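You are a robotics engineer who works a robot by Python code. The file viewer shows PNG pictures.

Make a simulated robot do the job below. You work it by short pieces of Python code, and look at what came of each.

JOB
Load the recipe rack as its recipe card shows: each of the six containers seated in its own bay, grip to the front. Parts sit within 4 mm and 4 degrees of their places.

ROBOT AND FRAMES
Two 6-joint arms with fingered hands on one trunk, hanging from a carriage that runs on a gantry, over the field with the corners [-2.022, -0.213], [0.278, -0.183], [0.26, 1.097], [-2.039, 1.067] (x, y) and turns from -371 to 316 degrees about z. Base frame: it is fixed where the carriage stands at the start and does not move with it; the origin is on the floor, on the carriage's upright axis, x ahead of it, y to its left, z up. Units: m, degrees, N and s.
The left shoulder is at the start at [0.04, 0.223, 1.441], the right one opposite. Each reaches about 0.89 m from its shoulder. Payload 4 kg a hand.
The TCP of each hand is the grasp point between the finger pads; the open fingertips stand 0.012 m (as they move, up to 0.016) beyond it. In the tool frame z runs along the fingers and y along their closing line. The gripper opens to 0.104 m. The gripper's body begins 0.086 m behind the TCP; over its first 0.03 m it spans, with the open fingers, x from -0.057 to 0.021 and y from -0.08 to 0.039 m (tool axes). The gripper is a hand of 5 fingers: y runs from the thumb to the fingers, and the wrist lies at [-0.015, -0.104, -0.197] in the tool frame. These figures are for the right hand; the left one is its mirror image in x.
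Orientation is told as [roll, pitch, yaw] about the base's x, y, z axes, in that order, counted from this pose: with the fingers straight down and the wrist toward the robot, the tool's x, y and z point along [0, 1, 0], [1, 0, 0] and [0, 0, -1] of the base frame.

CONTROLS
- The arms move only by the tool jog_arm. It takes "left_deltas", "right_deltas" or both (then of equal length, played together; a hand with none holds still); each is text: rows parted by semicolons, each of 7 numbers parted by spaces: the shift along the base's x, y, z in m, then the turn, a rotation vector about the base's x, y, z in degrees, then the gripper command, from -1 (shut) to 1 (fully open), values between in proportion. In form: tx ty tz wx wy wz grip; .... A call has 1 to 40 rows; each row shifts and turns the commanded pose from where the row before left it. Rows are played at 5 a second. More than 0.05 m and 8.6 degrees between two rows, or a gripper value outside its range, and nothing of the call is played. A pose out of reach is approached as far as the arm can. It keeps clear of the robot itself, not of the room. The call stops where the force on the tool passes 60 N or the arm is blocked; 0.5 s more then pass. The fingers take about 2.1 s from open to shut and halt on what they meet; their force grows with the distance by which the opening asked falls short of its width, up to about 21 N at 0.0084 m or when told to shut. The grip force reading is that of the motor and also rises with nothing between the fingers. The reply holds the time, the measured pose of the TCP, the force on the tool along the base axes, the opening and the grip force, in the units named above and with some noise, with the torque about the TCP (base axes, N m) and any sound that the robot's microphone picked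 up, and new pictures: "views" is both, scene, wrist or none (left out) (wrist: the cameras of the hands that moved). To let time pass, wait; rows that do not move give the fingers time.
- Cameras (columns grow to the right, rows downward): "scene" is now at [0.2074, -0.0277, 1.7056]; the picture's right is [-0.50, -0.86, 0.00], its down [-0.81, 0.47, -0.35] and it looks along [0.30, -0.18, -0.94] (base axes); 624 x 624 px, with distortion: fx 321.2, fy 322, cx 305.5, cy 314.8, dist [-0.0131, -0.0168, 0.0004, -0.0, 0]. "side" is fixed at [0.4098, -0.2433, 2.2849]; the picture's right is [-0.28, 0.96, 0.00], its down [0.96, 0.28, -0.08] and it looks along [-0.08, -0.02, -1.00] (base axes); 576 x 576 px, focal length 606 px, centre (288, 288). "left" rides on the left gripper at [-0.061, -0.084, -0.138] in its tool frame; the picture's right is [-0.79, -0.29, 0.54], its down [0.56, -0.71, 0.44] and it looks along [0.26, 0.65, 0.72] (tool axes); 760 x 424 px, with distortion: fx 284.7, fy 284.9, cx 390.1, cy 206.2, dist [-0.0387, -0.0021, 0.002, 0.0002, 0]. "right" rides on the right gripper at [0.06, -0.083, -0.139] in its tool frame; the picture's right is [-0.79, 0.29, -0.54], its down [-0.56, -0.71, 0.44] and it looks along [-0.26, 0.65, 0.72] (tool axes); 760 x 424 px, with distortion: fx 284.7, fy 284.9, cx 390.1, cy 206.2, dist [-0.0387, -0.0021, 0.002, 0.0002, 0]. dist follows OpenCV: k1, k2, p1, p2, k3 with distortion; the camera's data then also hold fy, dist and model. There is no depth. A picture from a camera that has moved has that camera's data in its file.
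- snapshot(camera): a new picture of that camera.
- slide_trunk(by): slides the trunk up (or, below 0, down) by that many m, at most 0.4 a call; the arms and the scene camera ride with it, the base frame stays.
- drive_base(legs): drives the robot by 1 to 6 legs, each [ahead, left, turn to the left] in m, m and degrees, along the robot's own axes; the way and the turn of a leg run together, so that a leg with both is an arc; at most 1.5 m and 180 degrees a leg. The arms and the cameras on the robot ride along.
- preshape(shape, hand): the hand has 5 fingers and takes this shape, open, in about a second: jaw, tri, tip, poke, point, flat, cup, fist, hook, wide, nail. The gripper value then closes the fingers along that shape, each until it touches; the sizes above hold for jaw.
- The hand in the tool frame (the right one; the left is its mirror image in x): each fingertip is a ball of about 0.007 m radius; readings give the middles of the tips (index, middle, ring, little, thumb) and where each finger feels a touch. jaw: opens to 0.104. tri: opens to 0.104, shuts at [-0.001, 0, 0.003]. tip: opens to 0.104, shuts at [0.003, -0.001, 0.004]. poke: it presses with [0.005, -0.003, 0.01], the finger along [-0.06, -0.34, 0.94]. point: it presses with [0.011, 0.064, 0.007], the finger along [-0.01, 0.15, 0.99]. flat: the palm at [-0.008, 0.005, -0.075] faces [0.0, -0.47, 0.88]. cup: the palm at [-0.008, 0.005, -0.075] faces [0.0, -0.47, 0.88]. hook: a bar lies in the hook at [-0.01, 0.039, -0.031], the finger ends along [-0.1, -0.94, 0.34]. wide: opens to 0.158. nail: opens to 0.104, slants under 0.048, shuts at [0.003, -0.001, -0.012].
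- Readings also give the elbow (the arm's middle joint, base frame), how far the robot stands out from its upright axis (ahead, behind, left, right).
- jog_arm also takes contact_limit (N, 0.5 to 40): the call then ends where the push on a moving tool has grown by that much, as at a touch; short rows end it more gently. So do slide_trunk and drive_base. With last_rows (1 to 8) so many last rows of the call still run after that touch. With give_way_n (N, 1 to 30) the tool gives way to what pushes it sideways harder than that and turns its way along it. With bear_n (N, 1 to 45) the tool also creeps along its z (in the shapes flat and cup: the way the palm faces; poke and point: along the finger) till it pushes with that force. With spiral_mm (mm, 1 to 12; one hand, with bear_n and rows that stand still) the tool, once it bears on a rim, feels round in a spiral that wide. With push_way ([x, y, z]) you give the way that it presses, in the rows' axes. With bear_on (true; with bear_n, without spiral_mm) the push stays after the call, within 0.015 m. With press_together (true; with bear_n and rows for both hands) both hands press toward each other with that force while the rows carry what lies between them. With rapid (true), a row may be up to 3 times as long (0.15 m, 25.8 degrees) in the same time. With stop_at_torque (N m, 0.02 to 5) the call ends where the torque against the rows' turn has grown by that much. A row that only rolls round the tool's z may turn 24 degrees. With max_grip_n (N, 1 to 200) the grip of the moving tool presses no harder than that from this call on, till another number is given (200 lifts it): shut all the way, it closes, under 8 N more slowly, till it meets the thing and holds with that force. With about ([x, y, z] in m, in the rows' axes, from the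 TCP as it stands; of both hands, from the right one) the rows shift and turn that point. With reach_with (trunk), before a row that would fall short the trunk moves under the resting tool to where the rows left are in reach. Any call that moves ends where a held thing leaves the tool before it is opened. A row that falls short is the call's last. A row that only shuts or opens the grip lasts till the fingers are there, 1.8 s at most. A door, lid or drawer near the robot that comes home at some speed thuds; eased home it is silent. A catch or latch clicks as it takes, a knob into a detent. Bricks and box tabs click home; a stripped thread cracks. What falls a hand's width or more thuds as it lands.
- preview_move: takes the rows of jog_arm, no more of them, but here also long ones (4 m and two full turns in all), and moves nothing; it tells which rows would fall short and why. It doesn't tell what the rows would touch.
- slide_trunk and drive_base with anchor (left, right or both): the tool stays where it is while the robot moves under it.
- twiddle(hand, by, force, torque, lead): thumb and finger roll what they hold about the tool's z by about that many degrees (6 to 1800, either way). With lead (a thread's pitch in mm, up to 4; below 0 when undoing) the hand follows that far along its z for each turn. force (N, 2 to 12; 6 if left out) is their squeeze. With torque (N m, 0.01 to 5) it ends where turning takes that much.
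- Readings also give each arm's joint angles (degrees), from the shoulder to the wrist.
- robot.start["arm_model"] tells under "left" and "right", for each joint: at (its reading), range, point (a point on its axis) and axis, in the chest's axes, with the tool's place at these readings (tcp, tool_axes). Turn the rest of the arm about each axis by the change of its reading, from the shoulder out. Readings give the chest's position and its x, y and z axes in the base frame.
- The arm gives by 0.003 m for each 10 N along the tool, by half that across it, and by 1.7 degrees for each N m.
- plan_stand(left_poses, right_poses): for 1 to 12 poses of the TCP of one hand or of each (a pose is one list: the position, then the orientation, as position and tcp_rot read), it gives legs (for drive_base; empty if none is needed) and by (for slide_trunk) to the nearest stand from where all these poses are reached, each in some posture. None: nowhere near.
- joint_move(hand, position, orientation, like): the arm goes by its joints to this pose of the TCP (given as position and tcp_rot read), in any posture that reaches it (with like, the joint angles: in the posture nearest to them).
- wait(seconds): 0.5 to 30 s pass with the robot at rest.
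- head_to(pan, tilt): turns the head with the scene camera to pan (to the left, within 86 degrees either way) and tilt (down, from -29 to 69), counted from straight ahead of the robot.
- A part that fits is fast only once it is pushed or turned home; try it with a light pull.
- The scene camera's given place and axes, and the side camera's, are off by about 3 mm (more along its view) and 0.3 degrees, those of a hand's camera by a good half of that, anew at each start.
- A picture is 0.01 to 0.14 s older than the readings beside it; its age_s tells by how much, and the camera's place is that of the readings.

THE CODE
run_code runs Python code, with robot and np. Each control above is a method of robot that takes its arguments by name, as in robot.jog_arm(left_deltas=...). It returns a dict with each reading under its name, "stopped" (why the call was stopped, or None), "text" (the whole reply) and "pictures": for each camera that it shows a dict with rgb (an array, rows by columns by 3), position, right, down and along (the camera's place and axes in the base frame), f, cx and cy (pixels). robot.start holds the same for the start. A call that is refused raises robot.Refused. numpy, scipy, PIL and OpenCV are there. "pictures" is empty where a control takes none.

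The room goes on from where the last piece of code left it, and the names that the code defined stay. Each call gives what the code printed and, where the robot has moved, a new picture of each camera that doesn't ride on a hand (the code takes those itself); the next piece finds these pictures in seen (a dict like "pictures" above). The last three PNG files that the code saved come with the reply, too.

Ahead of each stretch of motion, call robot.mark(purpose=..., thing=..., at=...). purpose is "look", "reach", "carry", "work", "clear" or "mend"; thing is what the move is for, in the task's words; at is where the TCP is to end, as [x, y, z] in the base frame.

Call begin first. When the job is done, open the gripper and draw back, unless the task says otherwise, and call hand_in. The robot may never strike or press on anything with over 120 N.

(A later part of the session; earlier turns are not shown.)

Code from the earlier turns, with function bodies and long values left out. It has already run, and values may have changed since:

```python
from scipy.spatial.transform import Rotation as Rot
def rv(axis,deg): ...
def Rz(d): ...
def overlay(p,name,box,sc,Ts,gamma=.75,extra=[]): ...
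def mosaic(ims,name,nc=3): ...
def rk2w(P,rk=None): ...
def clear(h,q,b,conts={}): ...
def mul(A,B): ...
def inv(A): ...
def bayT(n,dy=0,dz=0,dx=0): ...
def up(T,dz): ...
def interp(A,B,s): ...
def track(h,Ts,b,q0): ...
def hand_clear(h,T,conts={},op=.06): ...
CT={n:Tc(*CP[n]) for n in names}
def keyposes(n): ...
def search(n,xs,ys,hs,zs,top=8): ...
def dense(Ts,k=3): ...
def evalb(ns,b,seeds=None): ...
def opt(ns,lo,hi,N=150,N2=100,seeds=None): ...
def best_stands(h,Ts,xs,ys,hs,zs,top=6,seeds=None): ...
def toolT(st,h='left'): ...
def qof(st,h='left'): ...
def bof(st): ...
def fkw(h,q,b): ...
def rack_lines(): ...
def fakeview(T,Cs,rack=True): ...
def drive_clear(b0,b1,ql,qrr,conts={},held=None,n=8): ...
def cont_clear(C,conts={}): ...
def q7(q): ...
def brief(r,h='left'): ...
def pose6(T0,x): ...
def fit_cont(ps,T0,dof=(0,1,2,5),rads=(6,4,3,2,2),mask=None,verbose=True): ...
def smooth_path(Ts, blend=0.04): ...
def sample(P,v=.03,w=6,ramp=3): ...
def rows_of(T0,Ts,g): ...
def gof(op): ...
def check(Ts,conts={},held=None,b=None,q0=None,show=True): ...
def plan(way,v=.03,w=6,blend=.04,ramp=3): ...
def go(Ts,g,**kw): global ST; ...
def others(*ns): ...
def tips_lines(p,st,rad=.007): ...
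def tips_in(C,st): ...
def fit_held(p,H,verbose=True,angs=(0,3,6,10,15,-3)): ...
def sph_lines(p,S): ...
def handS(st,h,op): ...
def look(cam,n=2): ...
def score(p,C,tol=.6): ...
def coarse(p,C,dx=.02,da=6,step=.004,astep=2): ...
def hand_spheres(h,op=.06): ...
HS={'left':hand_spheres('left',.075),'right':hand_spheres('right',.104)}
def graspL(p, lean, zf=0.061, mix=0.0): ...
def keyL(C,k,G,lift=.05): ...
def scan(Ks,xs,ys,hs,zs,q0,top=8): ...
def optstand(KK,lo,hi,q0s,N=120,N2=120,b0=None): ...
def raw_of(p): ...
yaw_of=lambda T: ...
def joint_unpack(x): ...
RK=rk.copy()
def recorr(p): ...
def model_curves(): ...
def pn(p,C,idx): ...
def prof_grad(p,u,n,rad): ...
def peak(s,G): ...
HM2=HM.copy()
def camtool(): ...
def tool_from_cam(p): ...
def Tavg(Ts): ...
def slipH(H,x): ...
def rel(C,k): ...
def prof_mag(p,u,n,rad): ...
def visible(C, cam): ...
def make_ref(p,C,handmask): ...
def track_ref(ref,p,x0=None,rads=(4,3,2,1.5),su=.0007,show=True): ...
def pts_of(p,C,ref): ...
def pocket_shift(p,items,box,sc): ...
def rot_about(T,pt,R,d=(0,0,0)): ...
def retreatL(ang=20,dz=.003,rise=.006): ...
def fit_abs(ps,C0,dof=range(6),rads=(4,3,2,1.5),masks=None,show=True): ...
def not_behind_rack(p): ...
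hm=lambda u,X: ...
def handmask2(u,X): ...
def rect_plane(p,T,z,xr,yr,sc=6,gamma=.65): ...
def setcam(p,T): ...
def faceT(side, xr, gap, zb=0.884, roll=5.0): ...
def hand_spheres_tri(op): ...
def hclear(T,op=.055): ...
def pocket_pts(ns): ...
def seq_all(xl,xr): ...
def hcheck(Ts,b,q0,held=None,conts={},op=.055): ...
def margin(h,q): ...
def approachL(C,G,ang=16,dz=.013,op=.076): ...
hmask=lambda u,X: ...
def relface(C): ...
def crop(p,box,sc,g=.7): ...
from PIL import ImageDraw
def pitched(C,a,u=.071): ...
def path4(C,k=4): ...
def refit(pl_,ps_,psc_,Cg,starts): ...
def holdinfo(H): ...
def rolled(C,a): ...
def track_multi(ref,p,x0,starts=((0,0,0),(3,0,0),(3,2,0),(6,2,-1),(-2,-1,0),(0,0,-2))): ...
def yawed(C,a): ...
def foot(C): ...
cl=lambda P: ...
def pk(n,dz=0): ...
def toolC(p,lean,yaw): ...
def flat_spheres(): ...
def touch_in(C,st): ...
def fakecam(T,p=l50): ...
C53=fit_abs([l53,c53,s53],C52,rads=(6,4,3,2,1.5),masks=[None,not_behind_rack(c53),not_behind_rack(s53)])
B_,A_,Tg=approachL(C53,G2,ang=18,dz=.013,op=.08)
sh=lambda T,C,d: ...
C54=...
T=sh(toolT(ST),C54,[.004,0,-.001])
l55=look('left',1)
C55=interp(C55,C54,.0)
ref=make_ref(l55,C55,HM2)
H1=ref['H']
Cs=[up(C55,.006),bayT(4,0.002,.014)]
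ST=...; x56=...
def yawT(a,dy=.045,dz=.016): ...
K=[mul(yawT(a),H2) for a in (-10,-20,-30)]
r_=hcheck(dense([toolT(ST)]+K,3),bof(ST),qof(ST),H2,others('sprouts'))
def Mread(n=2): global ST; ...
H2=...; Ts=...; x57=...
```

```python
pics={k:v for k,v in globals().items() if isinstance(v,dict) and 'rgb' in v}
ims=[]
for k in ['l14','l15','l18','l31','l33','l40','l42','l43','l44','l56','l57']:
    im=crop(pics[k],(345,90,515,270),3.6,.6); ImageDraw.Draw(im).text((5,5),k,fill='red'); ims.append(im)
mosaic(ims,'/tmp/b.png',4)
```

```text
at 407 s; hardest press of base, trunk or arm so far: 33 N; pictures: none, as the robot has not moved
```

View /tmp/b.png

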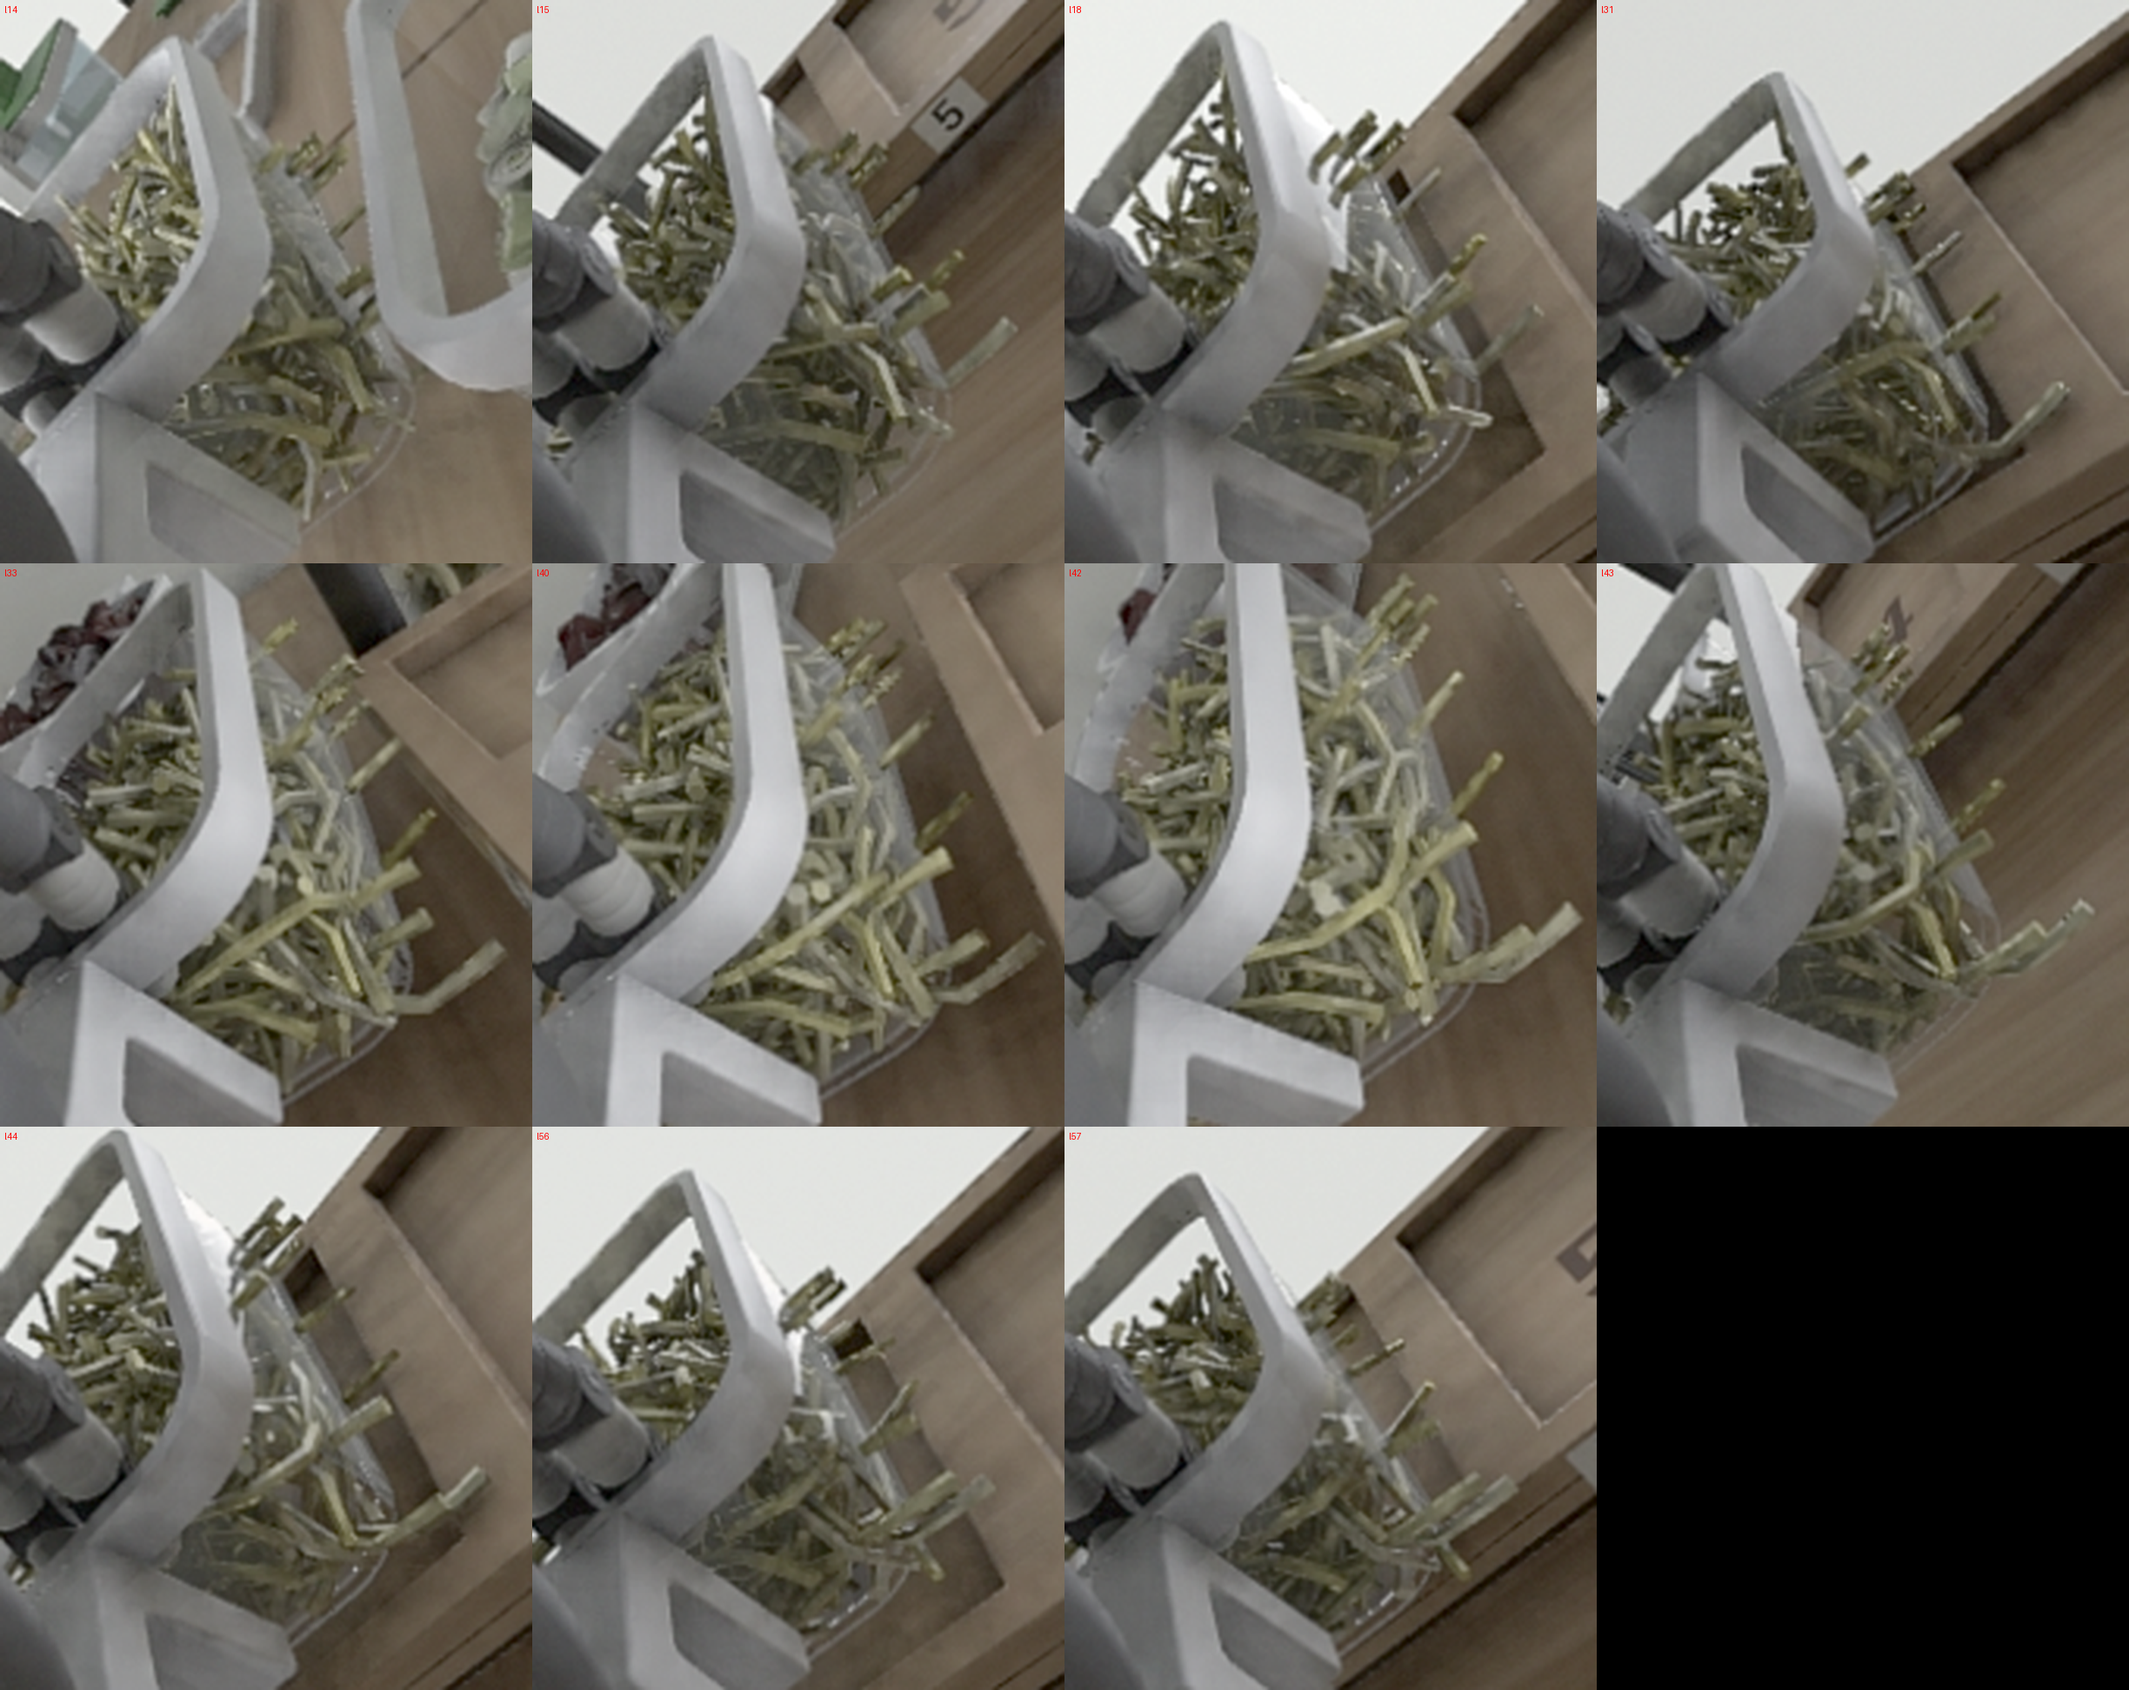

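```python
def swing(a):
    s=a/-50.
    tip=rk2w([RK[3]-.135*s,.105+.045+.105*min(1,s*1.5)-.02*s,0])[0]+[0,0,RK[7]+.018]
    R=Rz(RK[2]+90+a); return R,tip-R@[.105,0,0]
Cs=[swing(a) for a in (-12,-30,-50)]
Tsw=plan([mul(c,H2) for c in Cs],v=.025,w=6,blend=.03,ramp=2)
r_=hcheck(Tsw,bof(ST),qof(ST),H2,others('sprouts'))
for T,q in list(zip(Tsw,r_[0]))[::2]: print(q.round(),round(clear('left',q,bof(ST))['rack'],3),cont_clear(mul(T,inv(H2)))['rack'],mul(T,inv(H2))[1].round(3))
hcheck([Tsw[-1],mul(swing(-62),H2)],bof(ST),r_[0][-1],H2,others('sprouts'));
```

```text
rows 11 margin 27 maxstep 8.1 end [  0.  53. 105.  89. -58. -55.] {'rack': 0.046, 'c:rack': 0.014, 'c:table': 0.06, 'c:ginger': 0.048}
[  7.  39.  93.  35. -45.  -5.] 0.046 0.014 [ 0.379 -0.252  0.924]
[  3.  45.  98.  48. -46. -13.] 0.057 0.017 [ 0.338 -0.23   0.925]
[ -3.  53. 104.  64. -43. -23.] 0.081 0.018 [ 0.287 -0.195  0.925]
[ -7.  58. 107.  79. -42. -36.] 0.106 0.018 [ 0.236 -0.162  0.925]
[ -3.  55. 106.  87. -52. -49.] 0.105 0.018 [ 0.187 -0.146  0.925]
[  0.  53. 105.  89. -58. -55.] 0.103 0.019 [ 0.163 -0.138  0.925]
rows 2 margin 32 maxstep 14.5 end [  7.  46. 102.  89. -72. -63.] {'c:rack': 0.019, 'c:table': 0.065}
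at 407 s; hardest press of base, trunk or arm so far: 33 N; pictures: none, as the robot has not moved
```

```python
robot.mark(purpose="mend",thing="bean sprouts container",at=list(map(float,Tsw[-1][1])))
r=go(Tsw,-1)
for i in range(8):
    ST=robot.wait(seconds=.6); print(ST['t'],ST['left_wrist_torque'],ST['left_contact_force'],ST['left_fingertips'][4],ST['left_opening'])
l58=look('left',1); s58=look('side',1)
C58,x58,qf=track_multi(ref,l58,x57,starts=((0,0,0),(0,0,3),(-2,2,3),(-2,2,6),(2,2,3))); H2=slipH(H1,x58); holdinfo(H2); print(tips_in(C58,ST),Rot.from_matrix(C58[0]).as_euler('xyz',degrees=True))
mosaic([overlay(l58,'/tmp/a.png',(300,40,600,380),3,[C58]),overlay(s58,'/tmp/a.png',(290,190,410,320),7,[C58])],'/tmp/c.png',2)
```

```text
t 410.5 stopped: None | pos [0.2429, -0.0691, 0.976] rot [8.1, -15.3, -142.0] F [0.8, 0.6, -2.0] M [0.14, -0.14, 0.31] open 0.0517 20.9 q [-0.4, 53.6, 0.0, 105.4, 88.8, -57.1, -54.2] base [-0.1824, 0.3781, -84.8] 1.3499
    left_touch: [[-0.009, 0.0322, 0.0033], [0.0102, 0.0313, 0.0031], -, -, [-0.002, -0.0312, 0.0051]]
    left joints allow a turn about the tool's z of: [60.0, -160.0]
   err mm [ 0.3 -0.2  1.3] deg [-0.26 -0.23  0.22]
411.4 [0.14, -0.14, 0.31] [1.0, 0.0, -2.8] [-0.0021, -0.0347, 0.0032] 0.0517
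412.3 [0.22, -0.15, 0.3] [-0.1, -0.1, -3.6] [-0.0021, -0.0347, 0.0032] 0.0517
413.2 [0.17, -0.14, 0.27] [0.1, 0.3, -2.2] [-0.0021, -0.0347, 0.0032] 0.0517
414.1 [0.17, -0.15, 0.31] [0.4, 0.7, -3.6] [-0.0021, -0.0347, 0.0032] 0.0517
415.1 [0.14, -0.15, 0.31] [0.3, -0.1, -1.8] [-0.0021, -0.0347, 0.0032] 0.0517
416.0 [0.22, -0.15, 0.32] [0.5, 0.3, -2.5] [-0.0021, -0.0347, 0.0032] 0.0516
416.9 [0.24, -0.15, 0.3] [0.0, -0.4, -2.5] [-0.0021, -0.0347, 0.0032] 0.0516
417.9 [0.17, -0.13, 0.28] [0.2, 0.4, -3.0] [-0.0021, -0.0347, 0.0032] 0.0516
track: inliers 142 of 211 slip mm [ 0.8  1.4 -4.2] deg [-7.36  6.13  8.48]
p 13.3 yaw 6.0 lean 3.2 [ 0.1043 -0.0006  0.0512]
[[ 67.4  11.9  54.9]
 [ 67.6  -6.1  55.7]
 [119.9 -25.3 115.7]
 [121.8 -41.  119.4]
 [135.9  -1.8  40. ]] [-4.2509  2.5252 45.1564]
at 419 s; hardest press of base, trunk or arm so far: 33 N; pictures: scene, side, a.png, c.png
```

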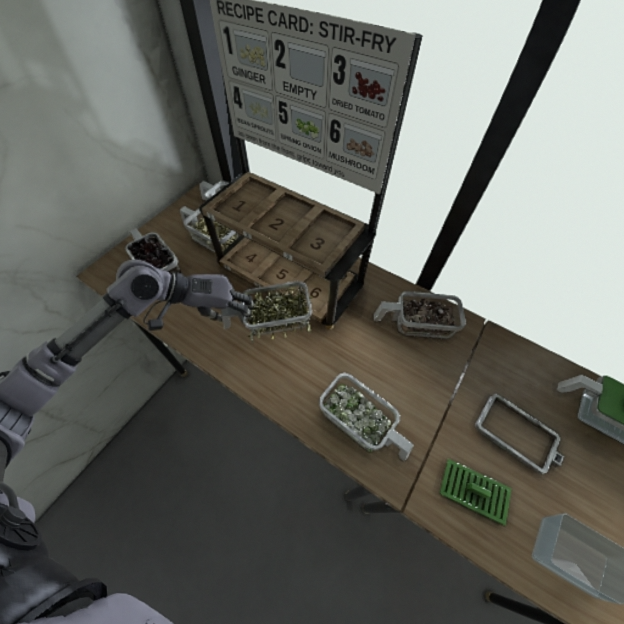

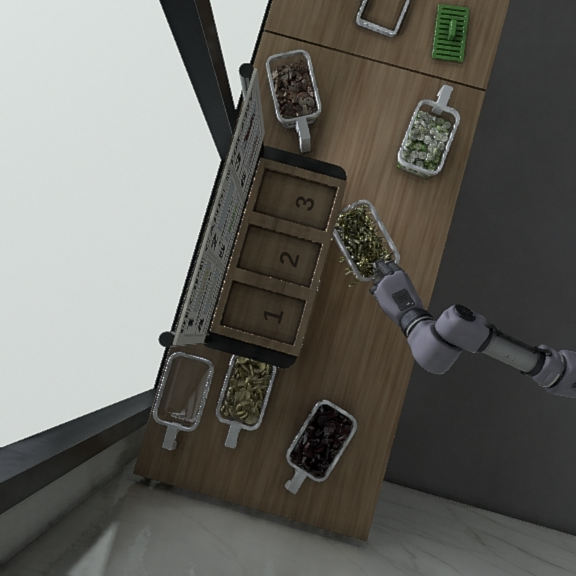

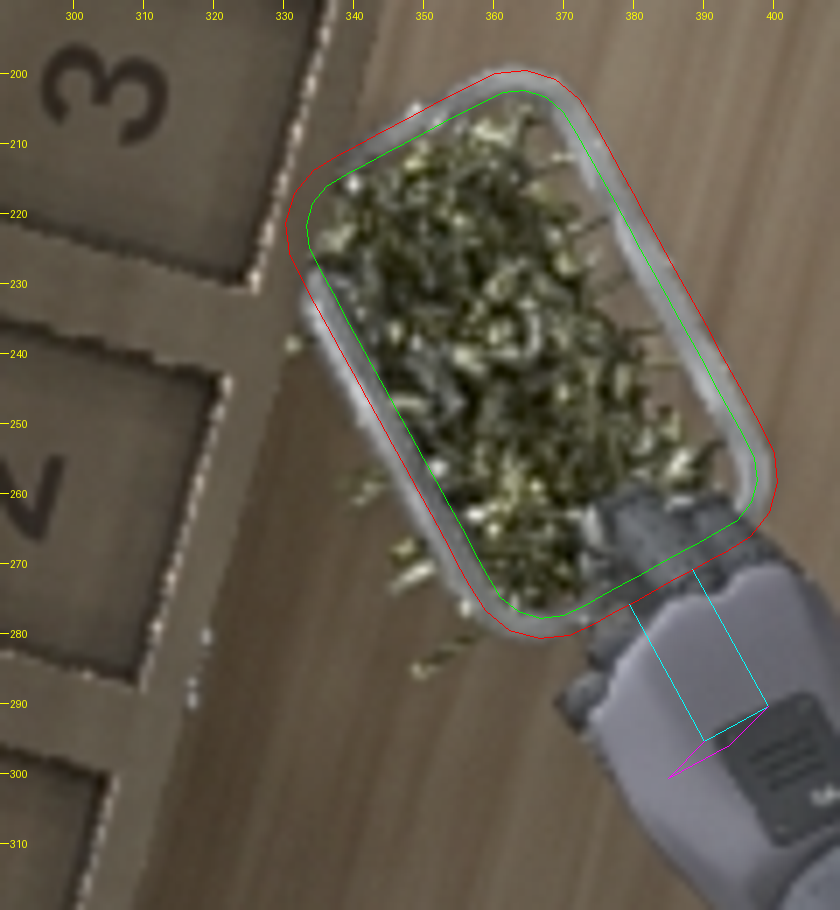

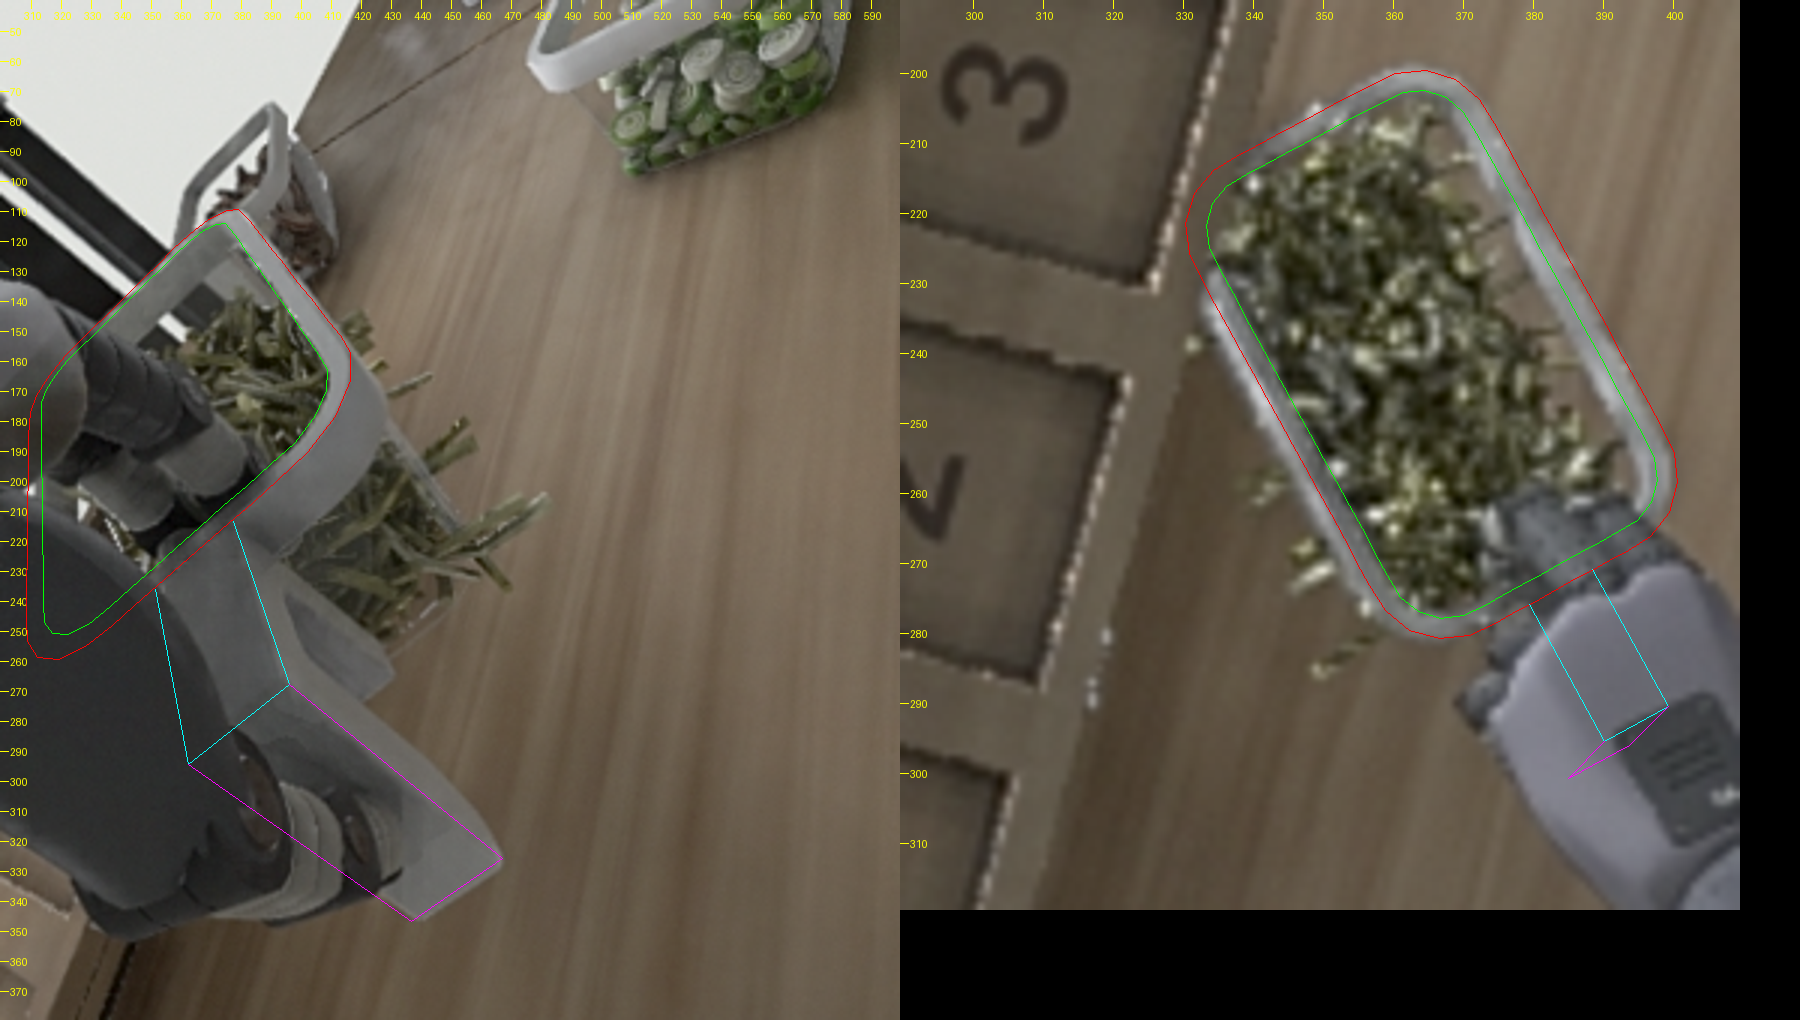

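```python
import io,contextlib
for k,ex in [('l19',['s19']),('l20',[]),('l21',[]),('l22',[]),('l23',[]),('l24',[]),('l25',['s25']),('l26',['d26','s25']),('l27',[]),('l30',['d30','s30']),('lx',['dx']),('l31',[]),('l51',['s51','c51'])]:
    pp=[pics[k]]+[pics[e] for e in ex]
    C=fit_abs(pp,rolled(bayT(4,0,-.004),2),rads=(6,4,3,2,1.5),masks=[None]+[not_behind_rack(p) for p in pp[1:]],show=False)
    print(k,pics[k]['st']['t'],end=' '); rel(C,4)
```

```text
l19 98.1 vs bay 4 : out -0.5  right 3.5  up -1.3 mm; roll 2.93 pitch 2.01 yaw -0.06
l20 98.1 vs bay 4 : out -0.7  right 3.6  up -0.1 mm; roll 2.93 pitch 2.68 yaw -0.01
l21 109.6 vs bay 4 : out 3.8  right 1.3  up 0.6 mm; roll 1.98 pitch 2.83 yaw -0.10
l22 109.6 vs bay 4 : out 2.5  right -3.6  up -6.9 mm; roll 1.02 pitch -0.09 yaw 1.37
l23 117.0 vs bay 4 : out -0.7  right 2.6  up -3.6 mm; roll 2.25 pitch 1.46 yaw 0.15
l24 119.4 vs bay 4 : out 3.0  right 1.2  up -5.2 mm; roll 3.07 pitch -0.46 yaw 0.07
l25 127.6 vs bay 4 : out 3.6  right 2.3  up -4.2 mm; roll 3.83 pitch -0.25 yaw 0.07
l26 127.6 vs bay 4 : out 3.3  right 2.7  up -3.5 mm; roll 2.94 pitch -0.80 yaw 0.46
l27 127.6 vs bay 4 : out 5.3  right 2.4  up -3.2 mm; roll 3.29 pitch -1.89 yaw 1.67
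l30 127.6 vs bay 4 : out 2.0  right 1.3  up -3.0 mm; roll 1.22 pitch -1.61 yaw -0.04
lx 183.4 vs bay 4 : out 0.6  right -0.6  up -4.7 mm; roll 2.79 pitch -1.01 yaw -0.13
l31 190.9 vs bay 4 : out 3.0  right 2.6  up -3.3 mm; roll 3.26 pitch -1.47 yaw -0.78
l51 302.2 vs bay 4 : out 2.3  right 0.5  up -4.5 mm; roll 3.78 pitch -0.07 yaw 1.47
at 419 s; hardest press of base, trunk or arm so far: 33 N; pictures: none, as the robot has not moved
```

```python
for k,ex in [('l11',['s11']),('l11',[]),('l12',[]),('l13',[])]:
    pp=[pics[k]]+[pics[e] for e in ex]
    C=fit_abs(pp,CT['sprouts'],rads=(4,3,2,1.5),show=False); print(k,C[1].round(4),Rot.from_matrix(C[0]).as_euler('xyz',degrees=True).round(2))
for nm,ks in [('onion',['l11','l14']),('onion',['l58','s58']),('mush',['l4','l5','s58'])]:
    C=fit_abs([pics[k] if k in pics else globals()[k] for k in ks],CT[nm],rads=(4,3,2,1.5),show=False); print(nm,C[1].round(4),Rot.from_matrix(C[0]).as_euler('xyz',degrees=True).round(2))
c58=seen['scene']; 
ims=[crop(l58,(390,120,500,260),7,.6),crop(c58,(235,275,325,350),10,.6)]
mosaic(ims,'/tmp/b.png',2)
print(seen.keys())
```

```text
l11 [-0.1428 -0.1894  0.8616] [ 0.71 -0.31  8.12]
l11 [-0.1436 -0.1899  0.8612] [ 0.61 -0.15  7.91]
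l12 [-0.1439 -0.1899  0.8603] [ 0.25 -0.11  8.22]
l13 [-0.1429 -0.1896  0.863 ] [0.3  0.78 8.05]
onion [-0.1167 -0.0619  0.8598] [  0.     0.01 175.14]
onion [-0.1162 -0.0624  0.8595] [  0.03   0.53 175.32]
mush [-0.1427 -0.394   0.8586] [ 0.13 -0.19 28.95]
dict_keys(['scene', 'side'])
at 419 s; hardest press of base, trunk or arm so far: 33 N; pictures: b.png
```

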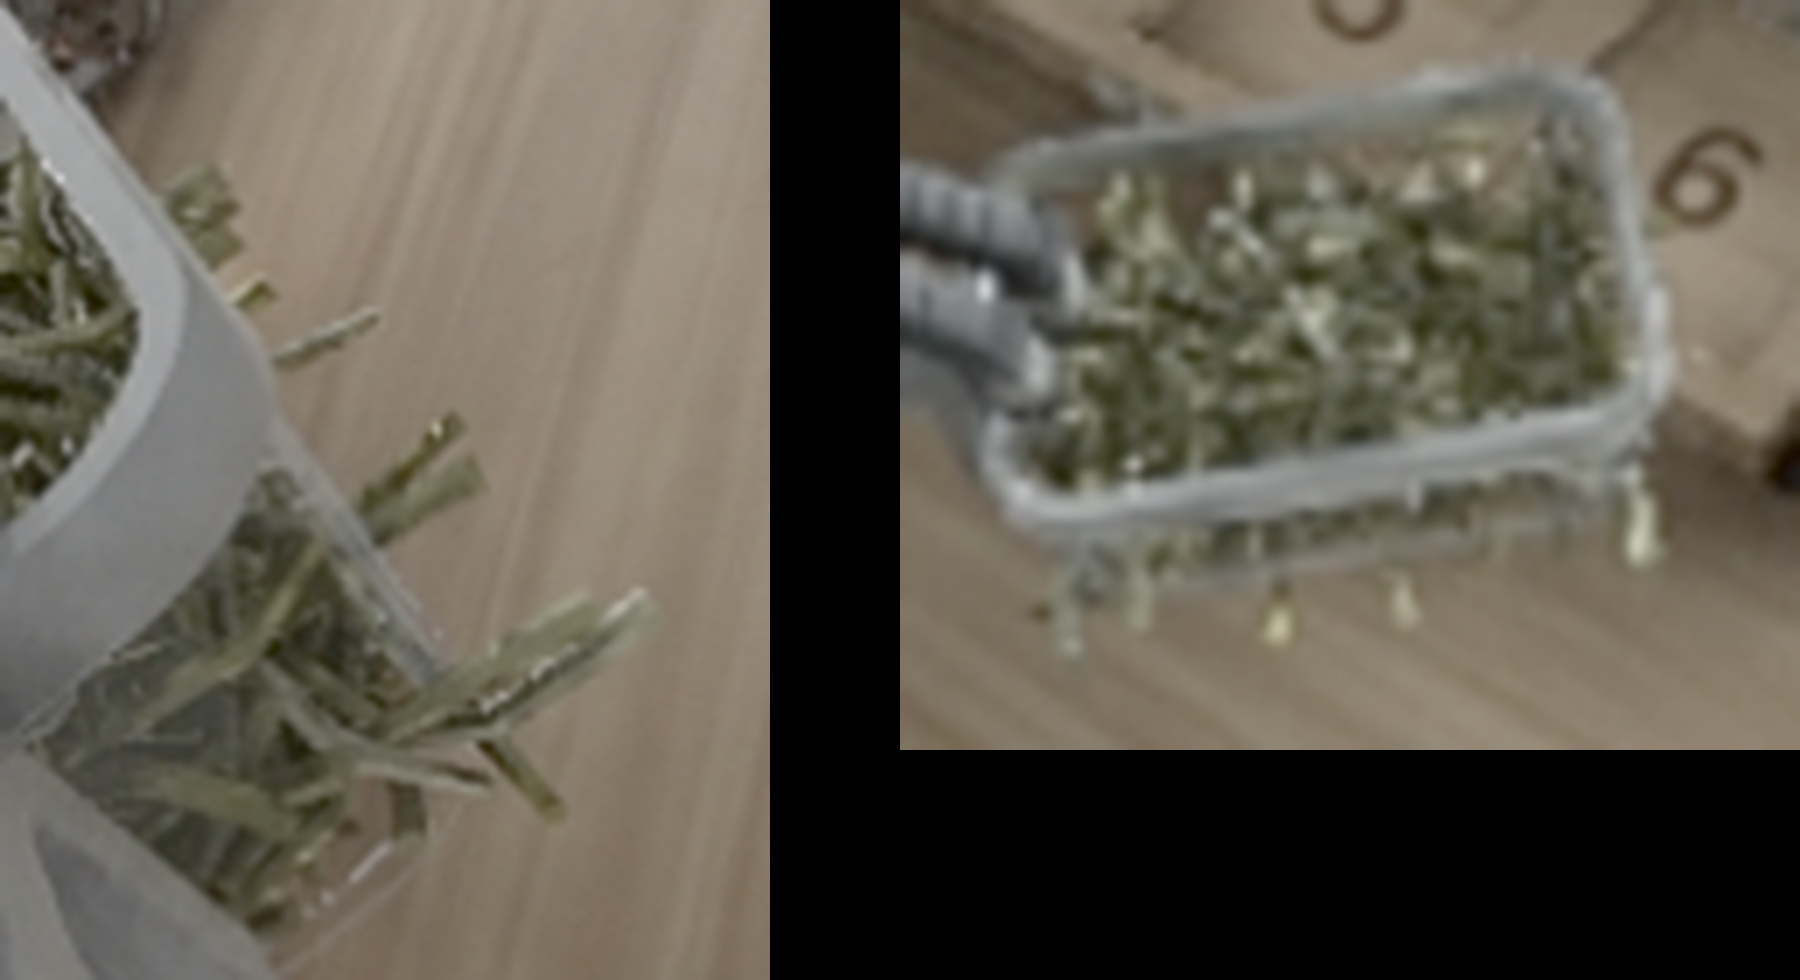

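View /tmp/b.png

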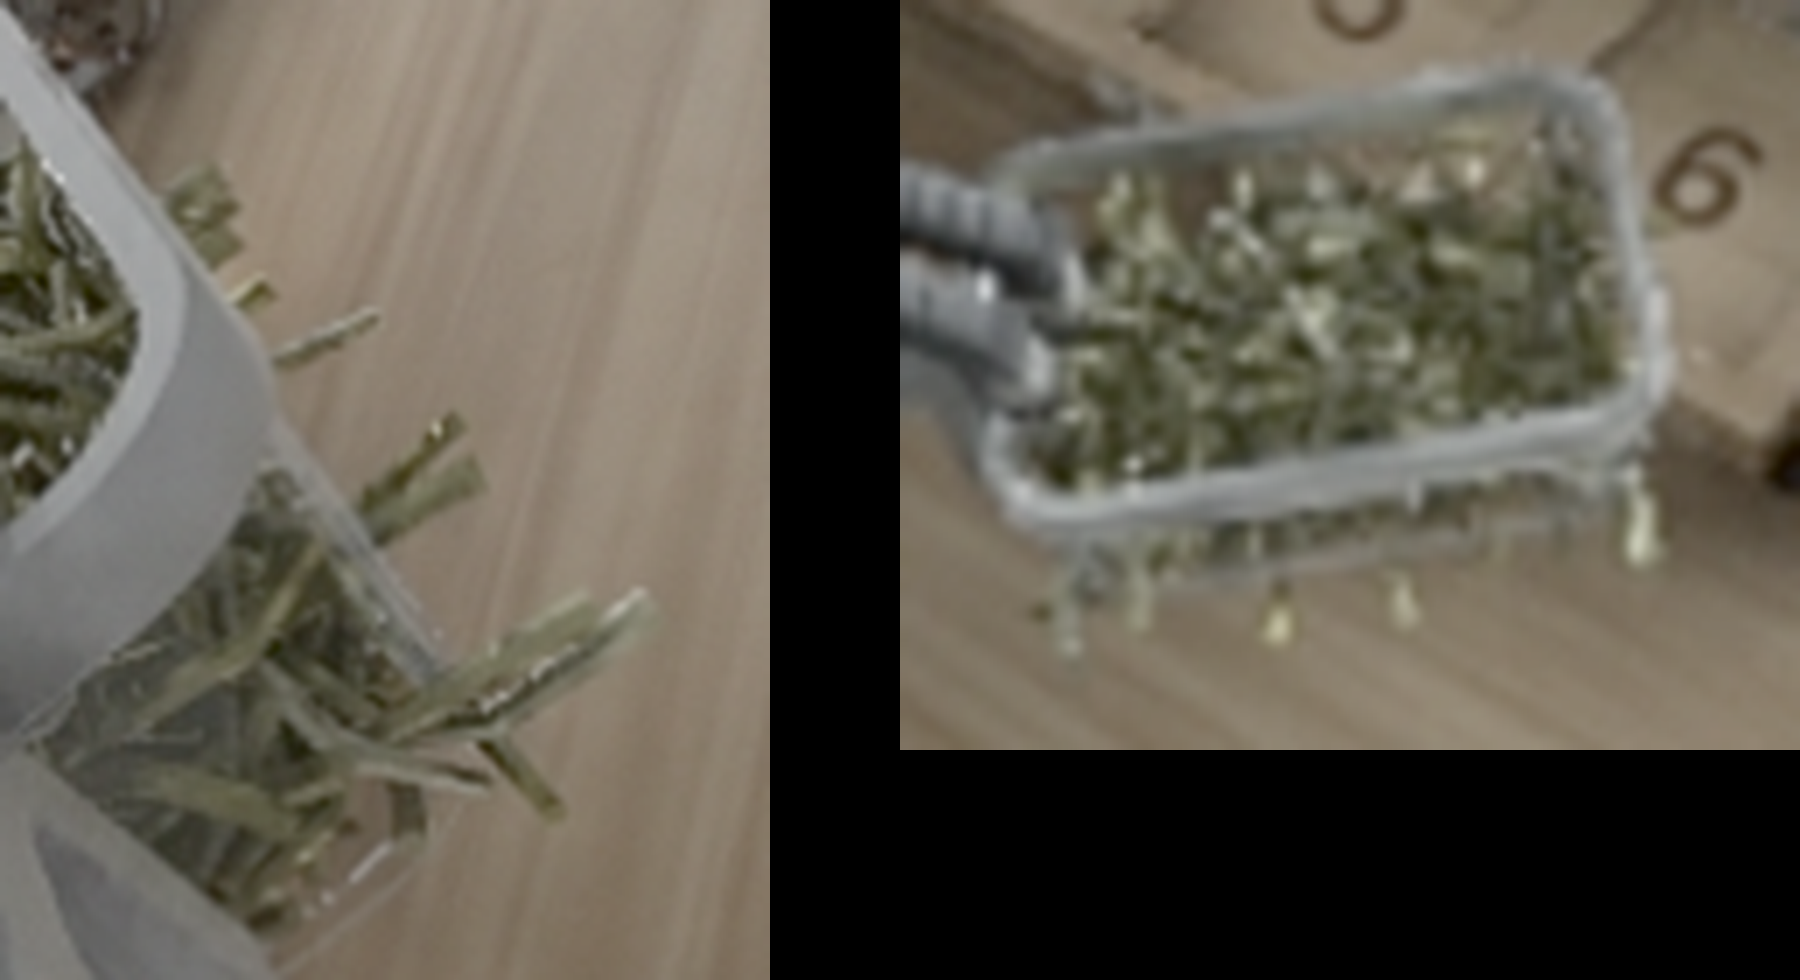

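```python
ref=make_ref(l58,C58,HM2); H1=ref['H']; H2=H1; holdinfo(H2)
Cs=[swing(-30),swing(-12),pitched(bayT(4,.04,.013,-.008),2),pitched(bayT(4,-.004,.011,-.002),4)]
Ts=plan([mul(c,H2) for c in Cs],v=.025,w=6,blend=.02,ramp=2)
r_=hcheck(Ts,bof(ST),qof(ST),H2,others('sprouts')); print([hclear(T)[0] for T in Ts[-5:]])
def hook(dx,dy,roll,pitch,z=-.009,yaw=0):
    # the front right corner of the foot stands at depth z, dx left of and dy in front of its seated place
    B=bayT(4,dy,z,dx); pt=np.array([.066,.039,0]); R=Rz(yaw)@B[0]@rv([0,1,0],pitch)@rv([1,0,0],roll)
    return R,B[0]@pt+B[1]-R@pt
K=[hook(.02,-.008,-9,4,.004),hook(.02,-.008,-9,4),hook(.02,.004,-9,0),hook(-.004,.004,-9,0),hook(-.003,0,0,0)]
for c in K: print(hclear(mul(c,H2)),cont_clear(c)['rack'],end=' '); rel(c,4)
hcheck([mul(c,H2) for c in K],bof(ST),r_[0][-1],H2,others('sprouts'));
if r_[1]['rack']>.004 and r_[1]['c:rack']>.005:
    robot.mark(purpose="carry",thing="bean sprouts container",at=list(map(float,mul(bayT(4,0,-.009),H2)[1])))
    r=go(Ts,-1)
    l59=look('left',1)
    C59,x59,qf=track_multi(ref,l59,np.zeros(6),starts=((0,0,0),(0,0,-2),(2,1,-2),(-2,2,0))); rel(C59,4); H2=slipH(H1,x59); holdinfo(H2); print(tips_in(C59,ST))
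    overlay(l59,'/tmp/c.png',(320,40,600,380),3.2,[C59],extra=[pk(4),pk(5)])
```

```text
p 13.3 yaw 6.0 lean 3.2 [ 0.1043 -0.0006  0.0512]
rows 12 margin 28 maxstep 6.8 end [ 22.  36.  78.  49. -49. -23.] {'rack': 0.008, 'c:rack': 0.011, 'c:table': 0.058, 'c:ginger': 0.049}
[0.05, 0.037, 0.02, 0.011, 0.008]
(0.006, -17) 0.004 vs bay 4 : out -7.4  right -19.5  up 14.7 mm; roll -9.00 pitch 4.00 yaw -0.00
(0.014, -3) -0.009 vs bay 4 : out -7.4  right -19.5  up 1.7 mm; roll -9.00 pitch 4.00 yaw -0.00
(0.016, -26) -0.009 vs bay 4 : out 4.0  right -19.5  up -2.9 mm; roll -9.00 pitch 0.00 yaw 0.00
(0.016, -26) -0.009 vs bay 4 : out 4.0  right 4.5  up -2.9 mm; roll -9.00 pitch 0.00 yaw 0.00
(0.019, -17) -0.009 vs bay 4 : out -0.0  right 3.0  up -9.0 mm; roll 0.00 pitch 0.00 yaw 0.00
rows 5 margin 37 maxstep 12.9 end [ 24.  34.  74.  46. -53. -24.] {'rack': 0.006, 'table': 0.069, 'ginger': 0.069, 'c:rack': -0.009, 'c:table': 0.038, 'c:ginger': 0.028, 'c:empty': 0.07}
t 422.7 stopped: None | pos [0.3789, -0.1997, 0.9666] rot [3.6, -17.0, -95.8] F [0.2, 0.2, -2.5] M [0.24, -0.01, 0.07] open 0.051 20.7 q [22.2, 35.9, 0.0, 77.2, 49.8, -49.7, -23.7] base [-0.1824, 0.3781, -84.8] 1.3499
    left_touch: [[-0.0086, 0.0316, 0.0033], [0.0103, 0.0318, 0.0033], -, -, [0.0017, -0.03, 0.0054]]
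    left joints allow a turn about the tool's z of: [50.0, -150.0]
   err mm [ 0.6 -1.3 -0.1] deg [ 0.28  0.08 -0.49]
track: inliers 154 of 219 slip mm [-0.4 -1.3 -0.3] deg [ 1.11 -0.07 -2.84]
vs bay 4 : out -4.5  right 5.9  up 14.5 mm; roll 1.27 pitch 3.88 yaw -2.73
p 13.3 yaw 3.4 lean 4.3 [0.1046 0.0008 0.0515]
[[ 67.8  12.1  55.4]
 [ 67.5  -6.7  57.5]
 [121.6 -21.4 117.4]
 [124.1 -36.9 121.4]
 [136.1  -1.3  42.2]]
at 424 s; hardest press of base, trunk or arm so far: 33 N; pictures: scene, side, c.png
```

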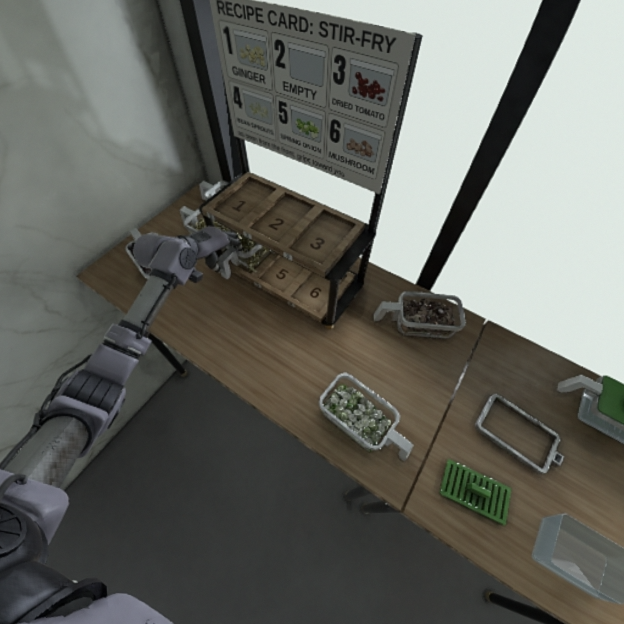

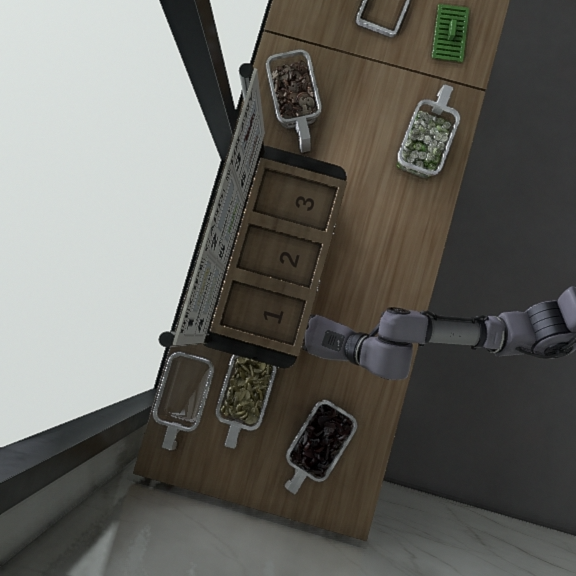

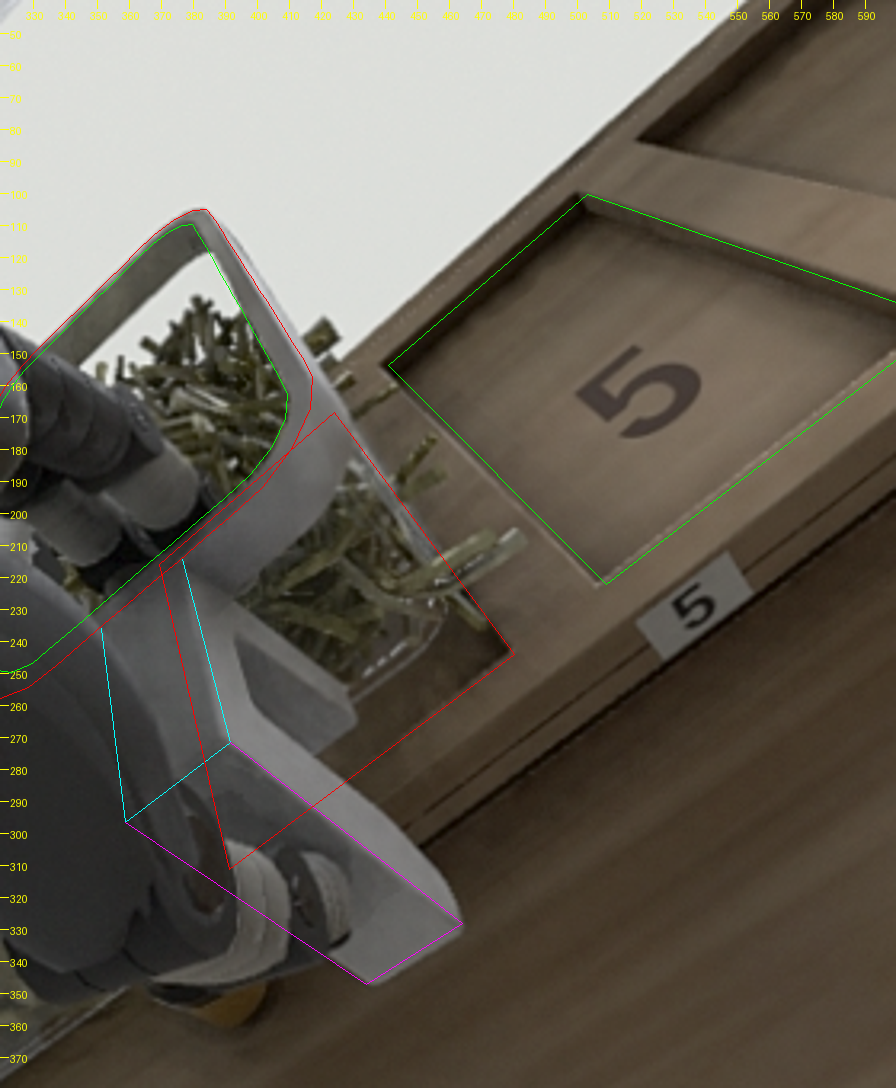

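```python
Ms=[]
for i in range(4):
    ST=robot.wait(seconds=.5); Ms.append(ST['left_wrist_torque'])
print(np.array(Ms),np.mean(Ms,0))
```

```text
[[ 0.24 -0.01  0.04]
 [ 0.22  0.    0.06]
 [ 0.27  0.04  0.06]
 [ 0.24  0.01  0.03]] [0.2425 0.01   0.0475]
at 431 s; hardest press of base, trunk or arm so far: 33 N; pictures: scene, side
```

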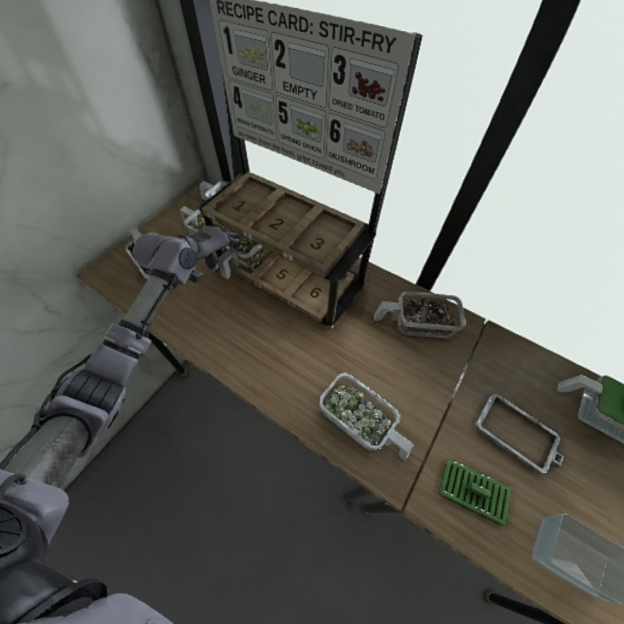

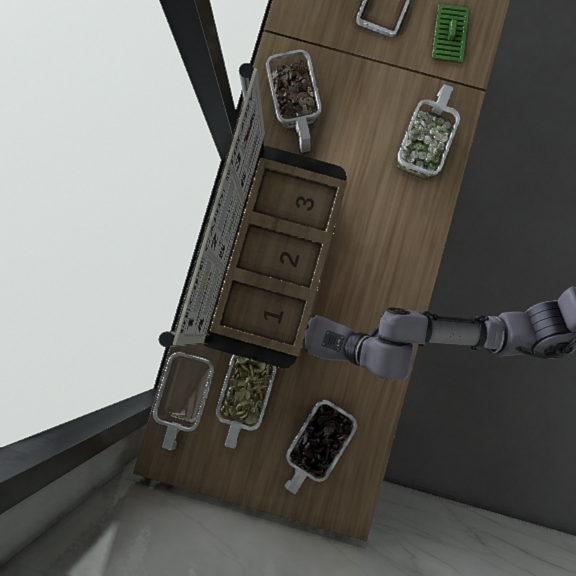

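```python
K=[hook(.019,-.008,-9,4,.002),hook(.02,-.008,-9,4,-.004),hook(.02,-.008,-9,4,-.0105)]
Ts=plan([mul(c,H2) for c in K],v=.005,w=2.5,blend=.004,ramp=1)
r_=hcheck(Ts,bof(ST),qof(ST),H2,others('sprouts'))
if r_[1]['rack']>.003:
    r=go(Ts+[Ts[-1]]*2,-1,contact_limit=6)
    l60=look('left',1)
    C60,x60,qf=track_multi(ref,l60,x59); rel(C60,4); H2=slipH(H1,x60); holdinfo(H2); print(tips_in(C60,ST))
    def corners(C,k=4): return ((np.array([[.066,.039,0],[-.066,.039,0],[.066,-.039,0],[-.066,-.039,0]])@C[0].T+C[1]-bayT(k)[1])@bayT(k)[0]*1000).round(1).tolist()
    print('FR,BR,FL,BL',corners(C60))
    overlay(l60,'/tmp/c.png',(320,40,600,380),3.2,[C60],extra=[pk(4),pk(5)])
```

```text
rows 8 margin 36 maxstep 3.7 end [ 21.  31.  77.  33. -45. -21.] {'rack': 0.008, 'table': 0.069, 'ginger': 0.069, 'c:rack': -0.009, 'c:table': 0.037, 'c:ginger': 0.028, 'c:empty': 0.07}
t 438.0 stopped: stopped in row 10 (left hand): the force on the tool changed by as much as was asked; the commanded pose now lies on the row's line, as far along as the tool got | pos [0.3903, -0.2019, 0.9553] rot [14.3, -16.7, -95.2] F [0.1, 0.3, -1.7] M [0.17, 0.01, 0.05] open 0.0495 20.6 q [20.4, 31.5, 0.0, 78.1, 32.9, -44.8, -20.4] base [-0.1824, 0.3781, -84.8] 1.3498
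    left_mean force: [-1.01, 1.99, 2.75]
    left_touch: [[-0.0098, 0.0315, 0.0029], [0.0103, 0.0311, 0.0035], -, -, [0.0022, -0.0282, 0.0044]]
    right_mean force: [-0.23, 0.29, 0.34]
    left joints allow a turn about the tool's z of: [70.0, -150.0]
    stopped in row 10 (left hand): the force on the tool changed by as much as was asked; the commanded pose now lies on the row's line, as far along as the tool got
   err mm [-0.2 -0.4  4.8] deg [-0.17 -0.25 -0.31]
track: inliers 153 of 219 slip mm [-0.7 -1.8 -1.4] deg [ 2.01  1.39 -4.34]
vs bay 4 : out -10.1  right -15.9  up 6.2 mm; roll -8.66 pitch 5.38 yaw -1.94
p 11.8 yaw 2.1 lean 5.1 [0.1048 0.0013 0.0526]
[[ 69.2  10.7  55.3]
 [ 69.2  -8.2  57. ]
 [122.7 -20.4 118.7]
 [125.7 -35.7 122.9]
 [137.3  -2.   43.5]]
FR,BR,FL,BL [[56.3, 20.5, -5.8], [-75.0, 24.9, 6.5], [54.8, -56.6, 5.9], [-76.6, -52.2, 18.2]]
at 439 s; hardest press of base, trunk or arm so far: 33 N; pictures: scene, side, c.png
```

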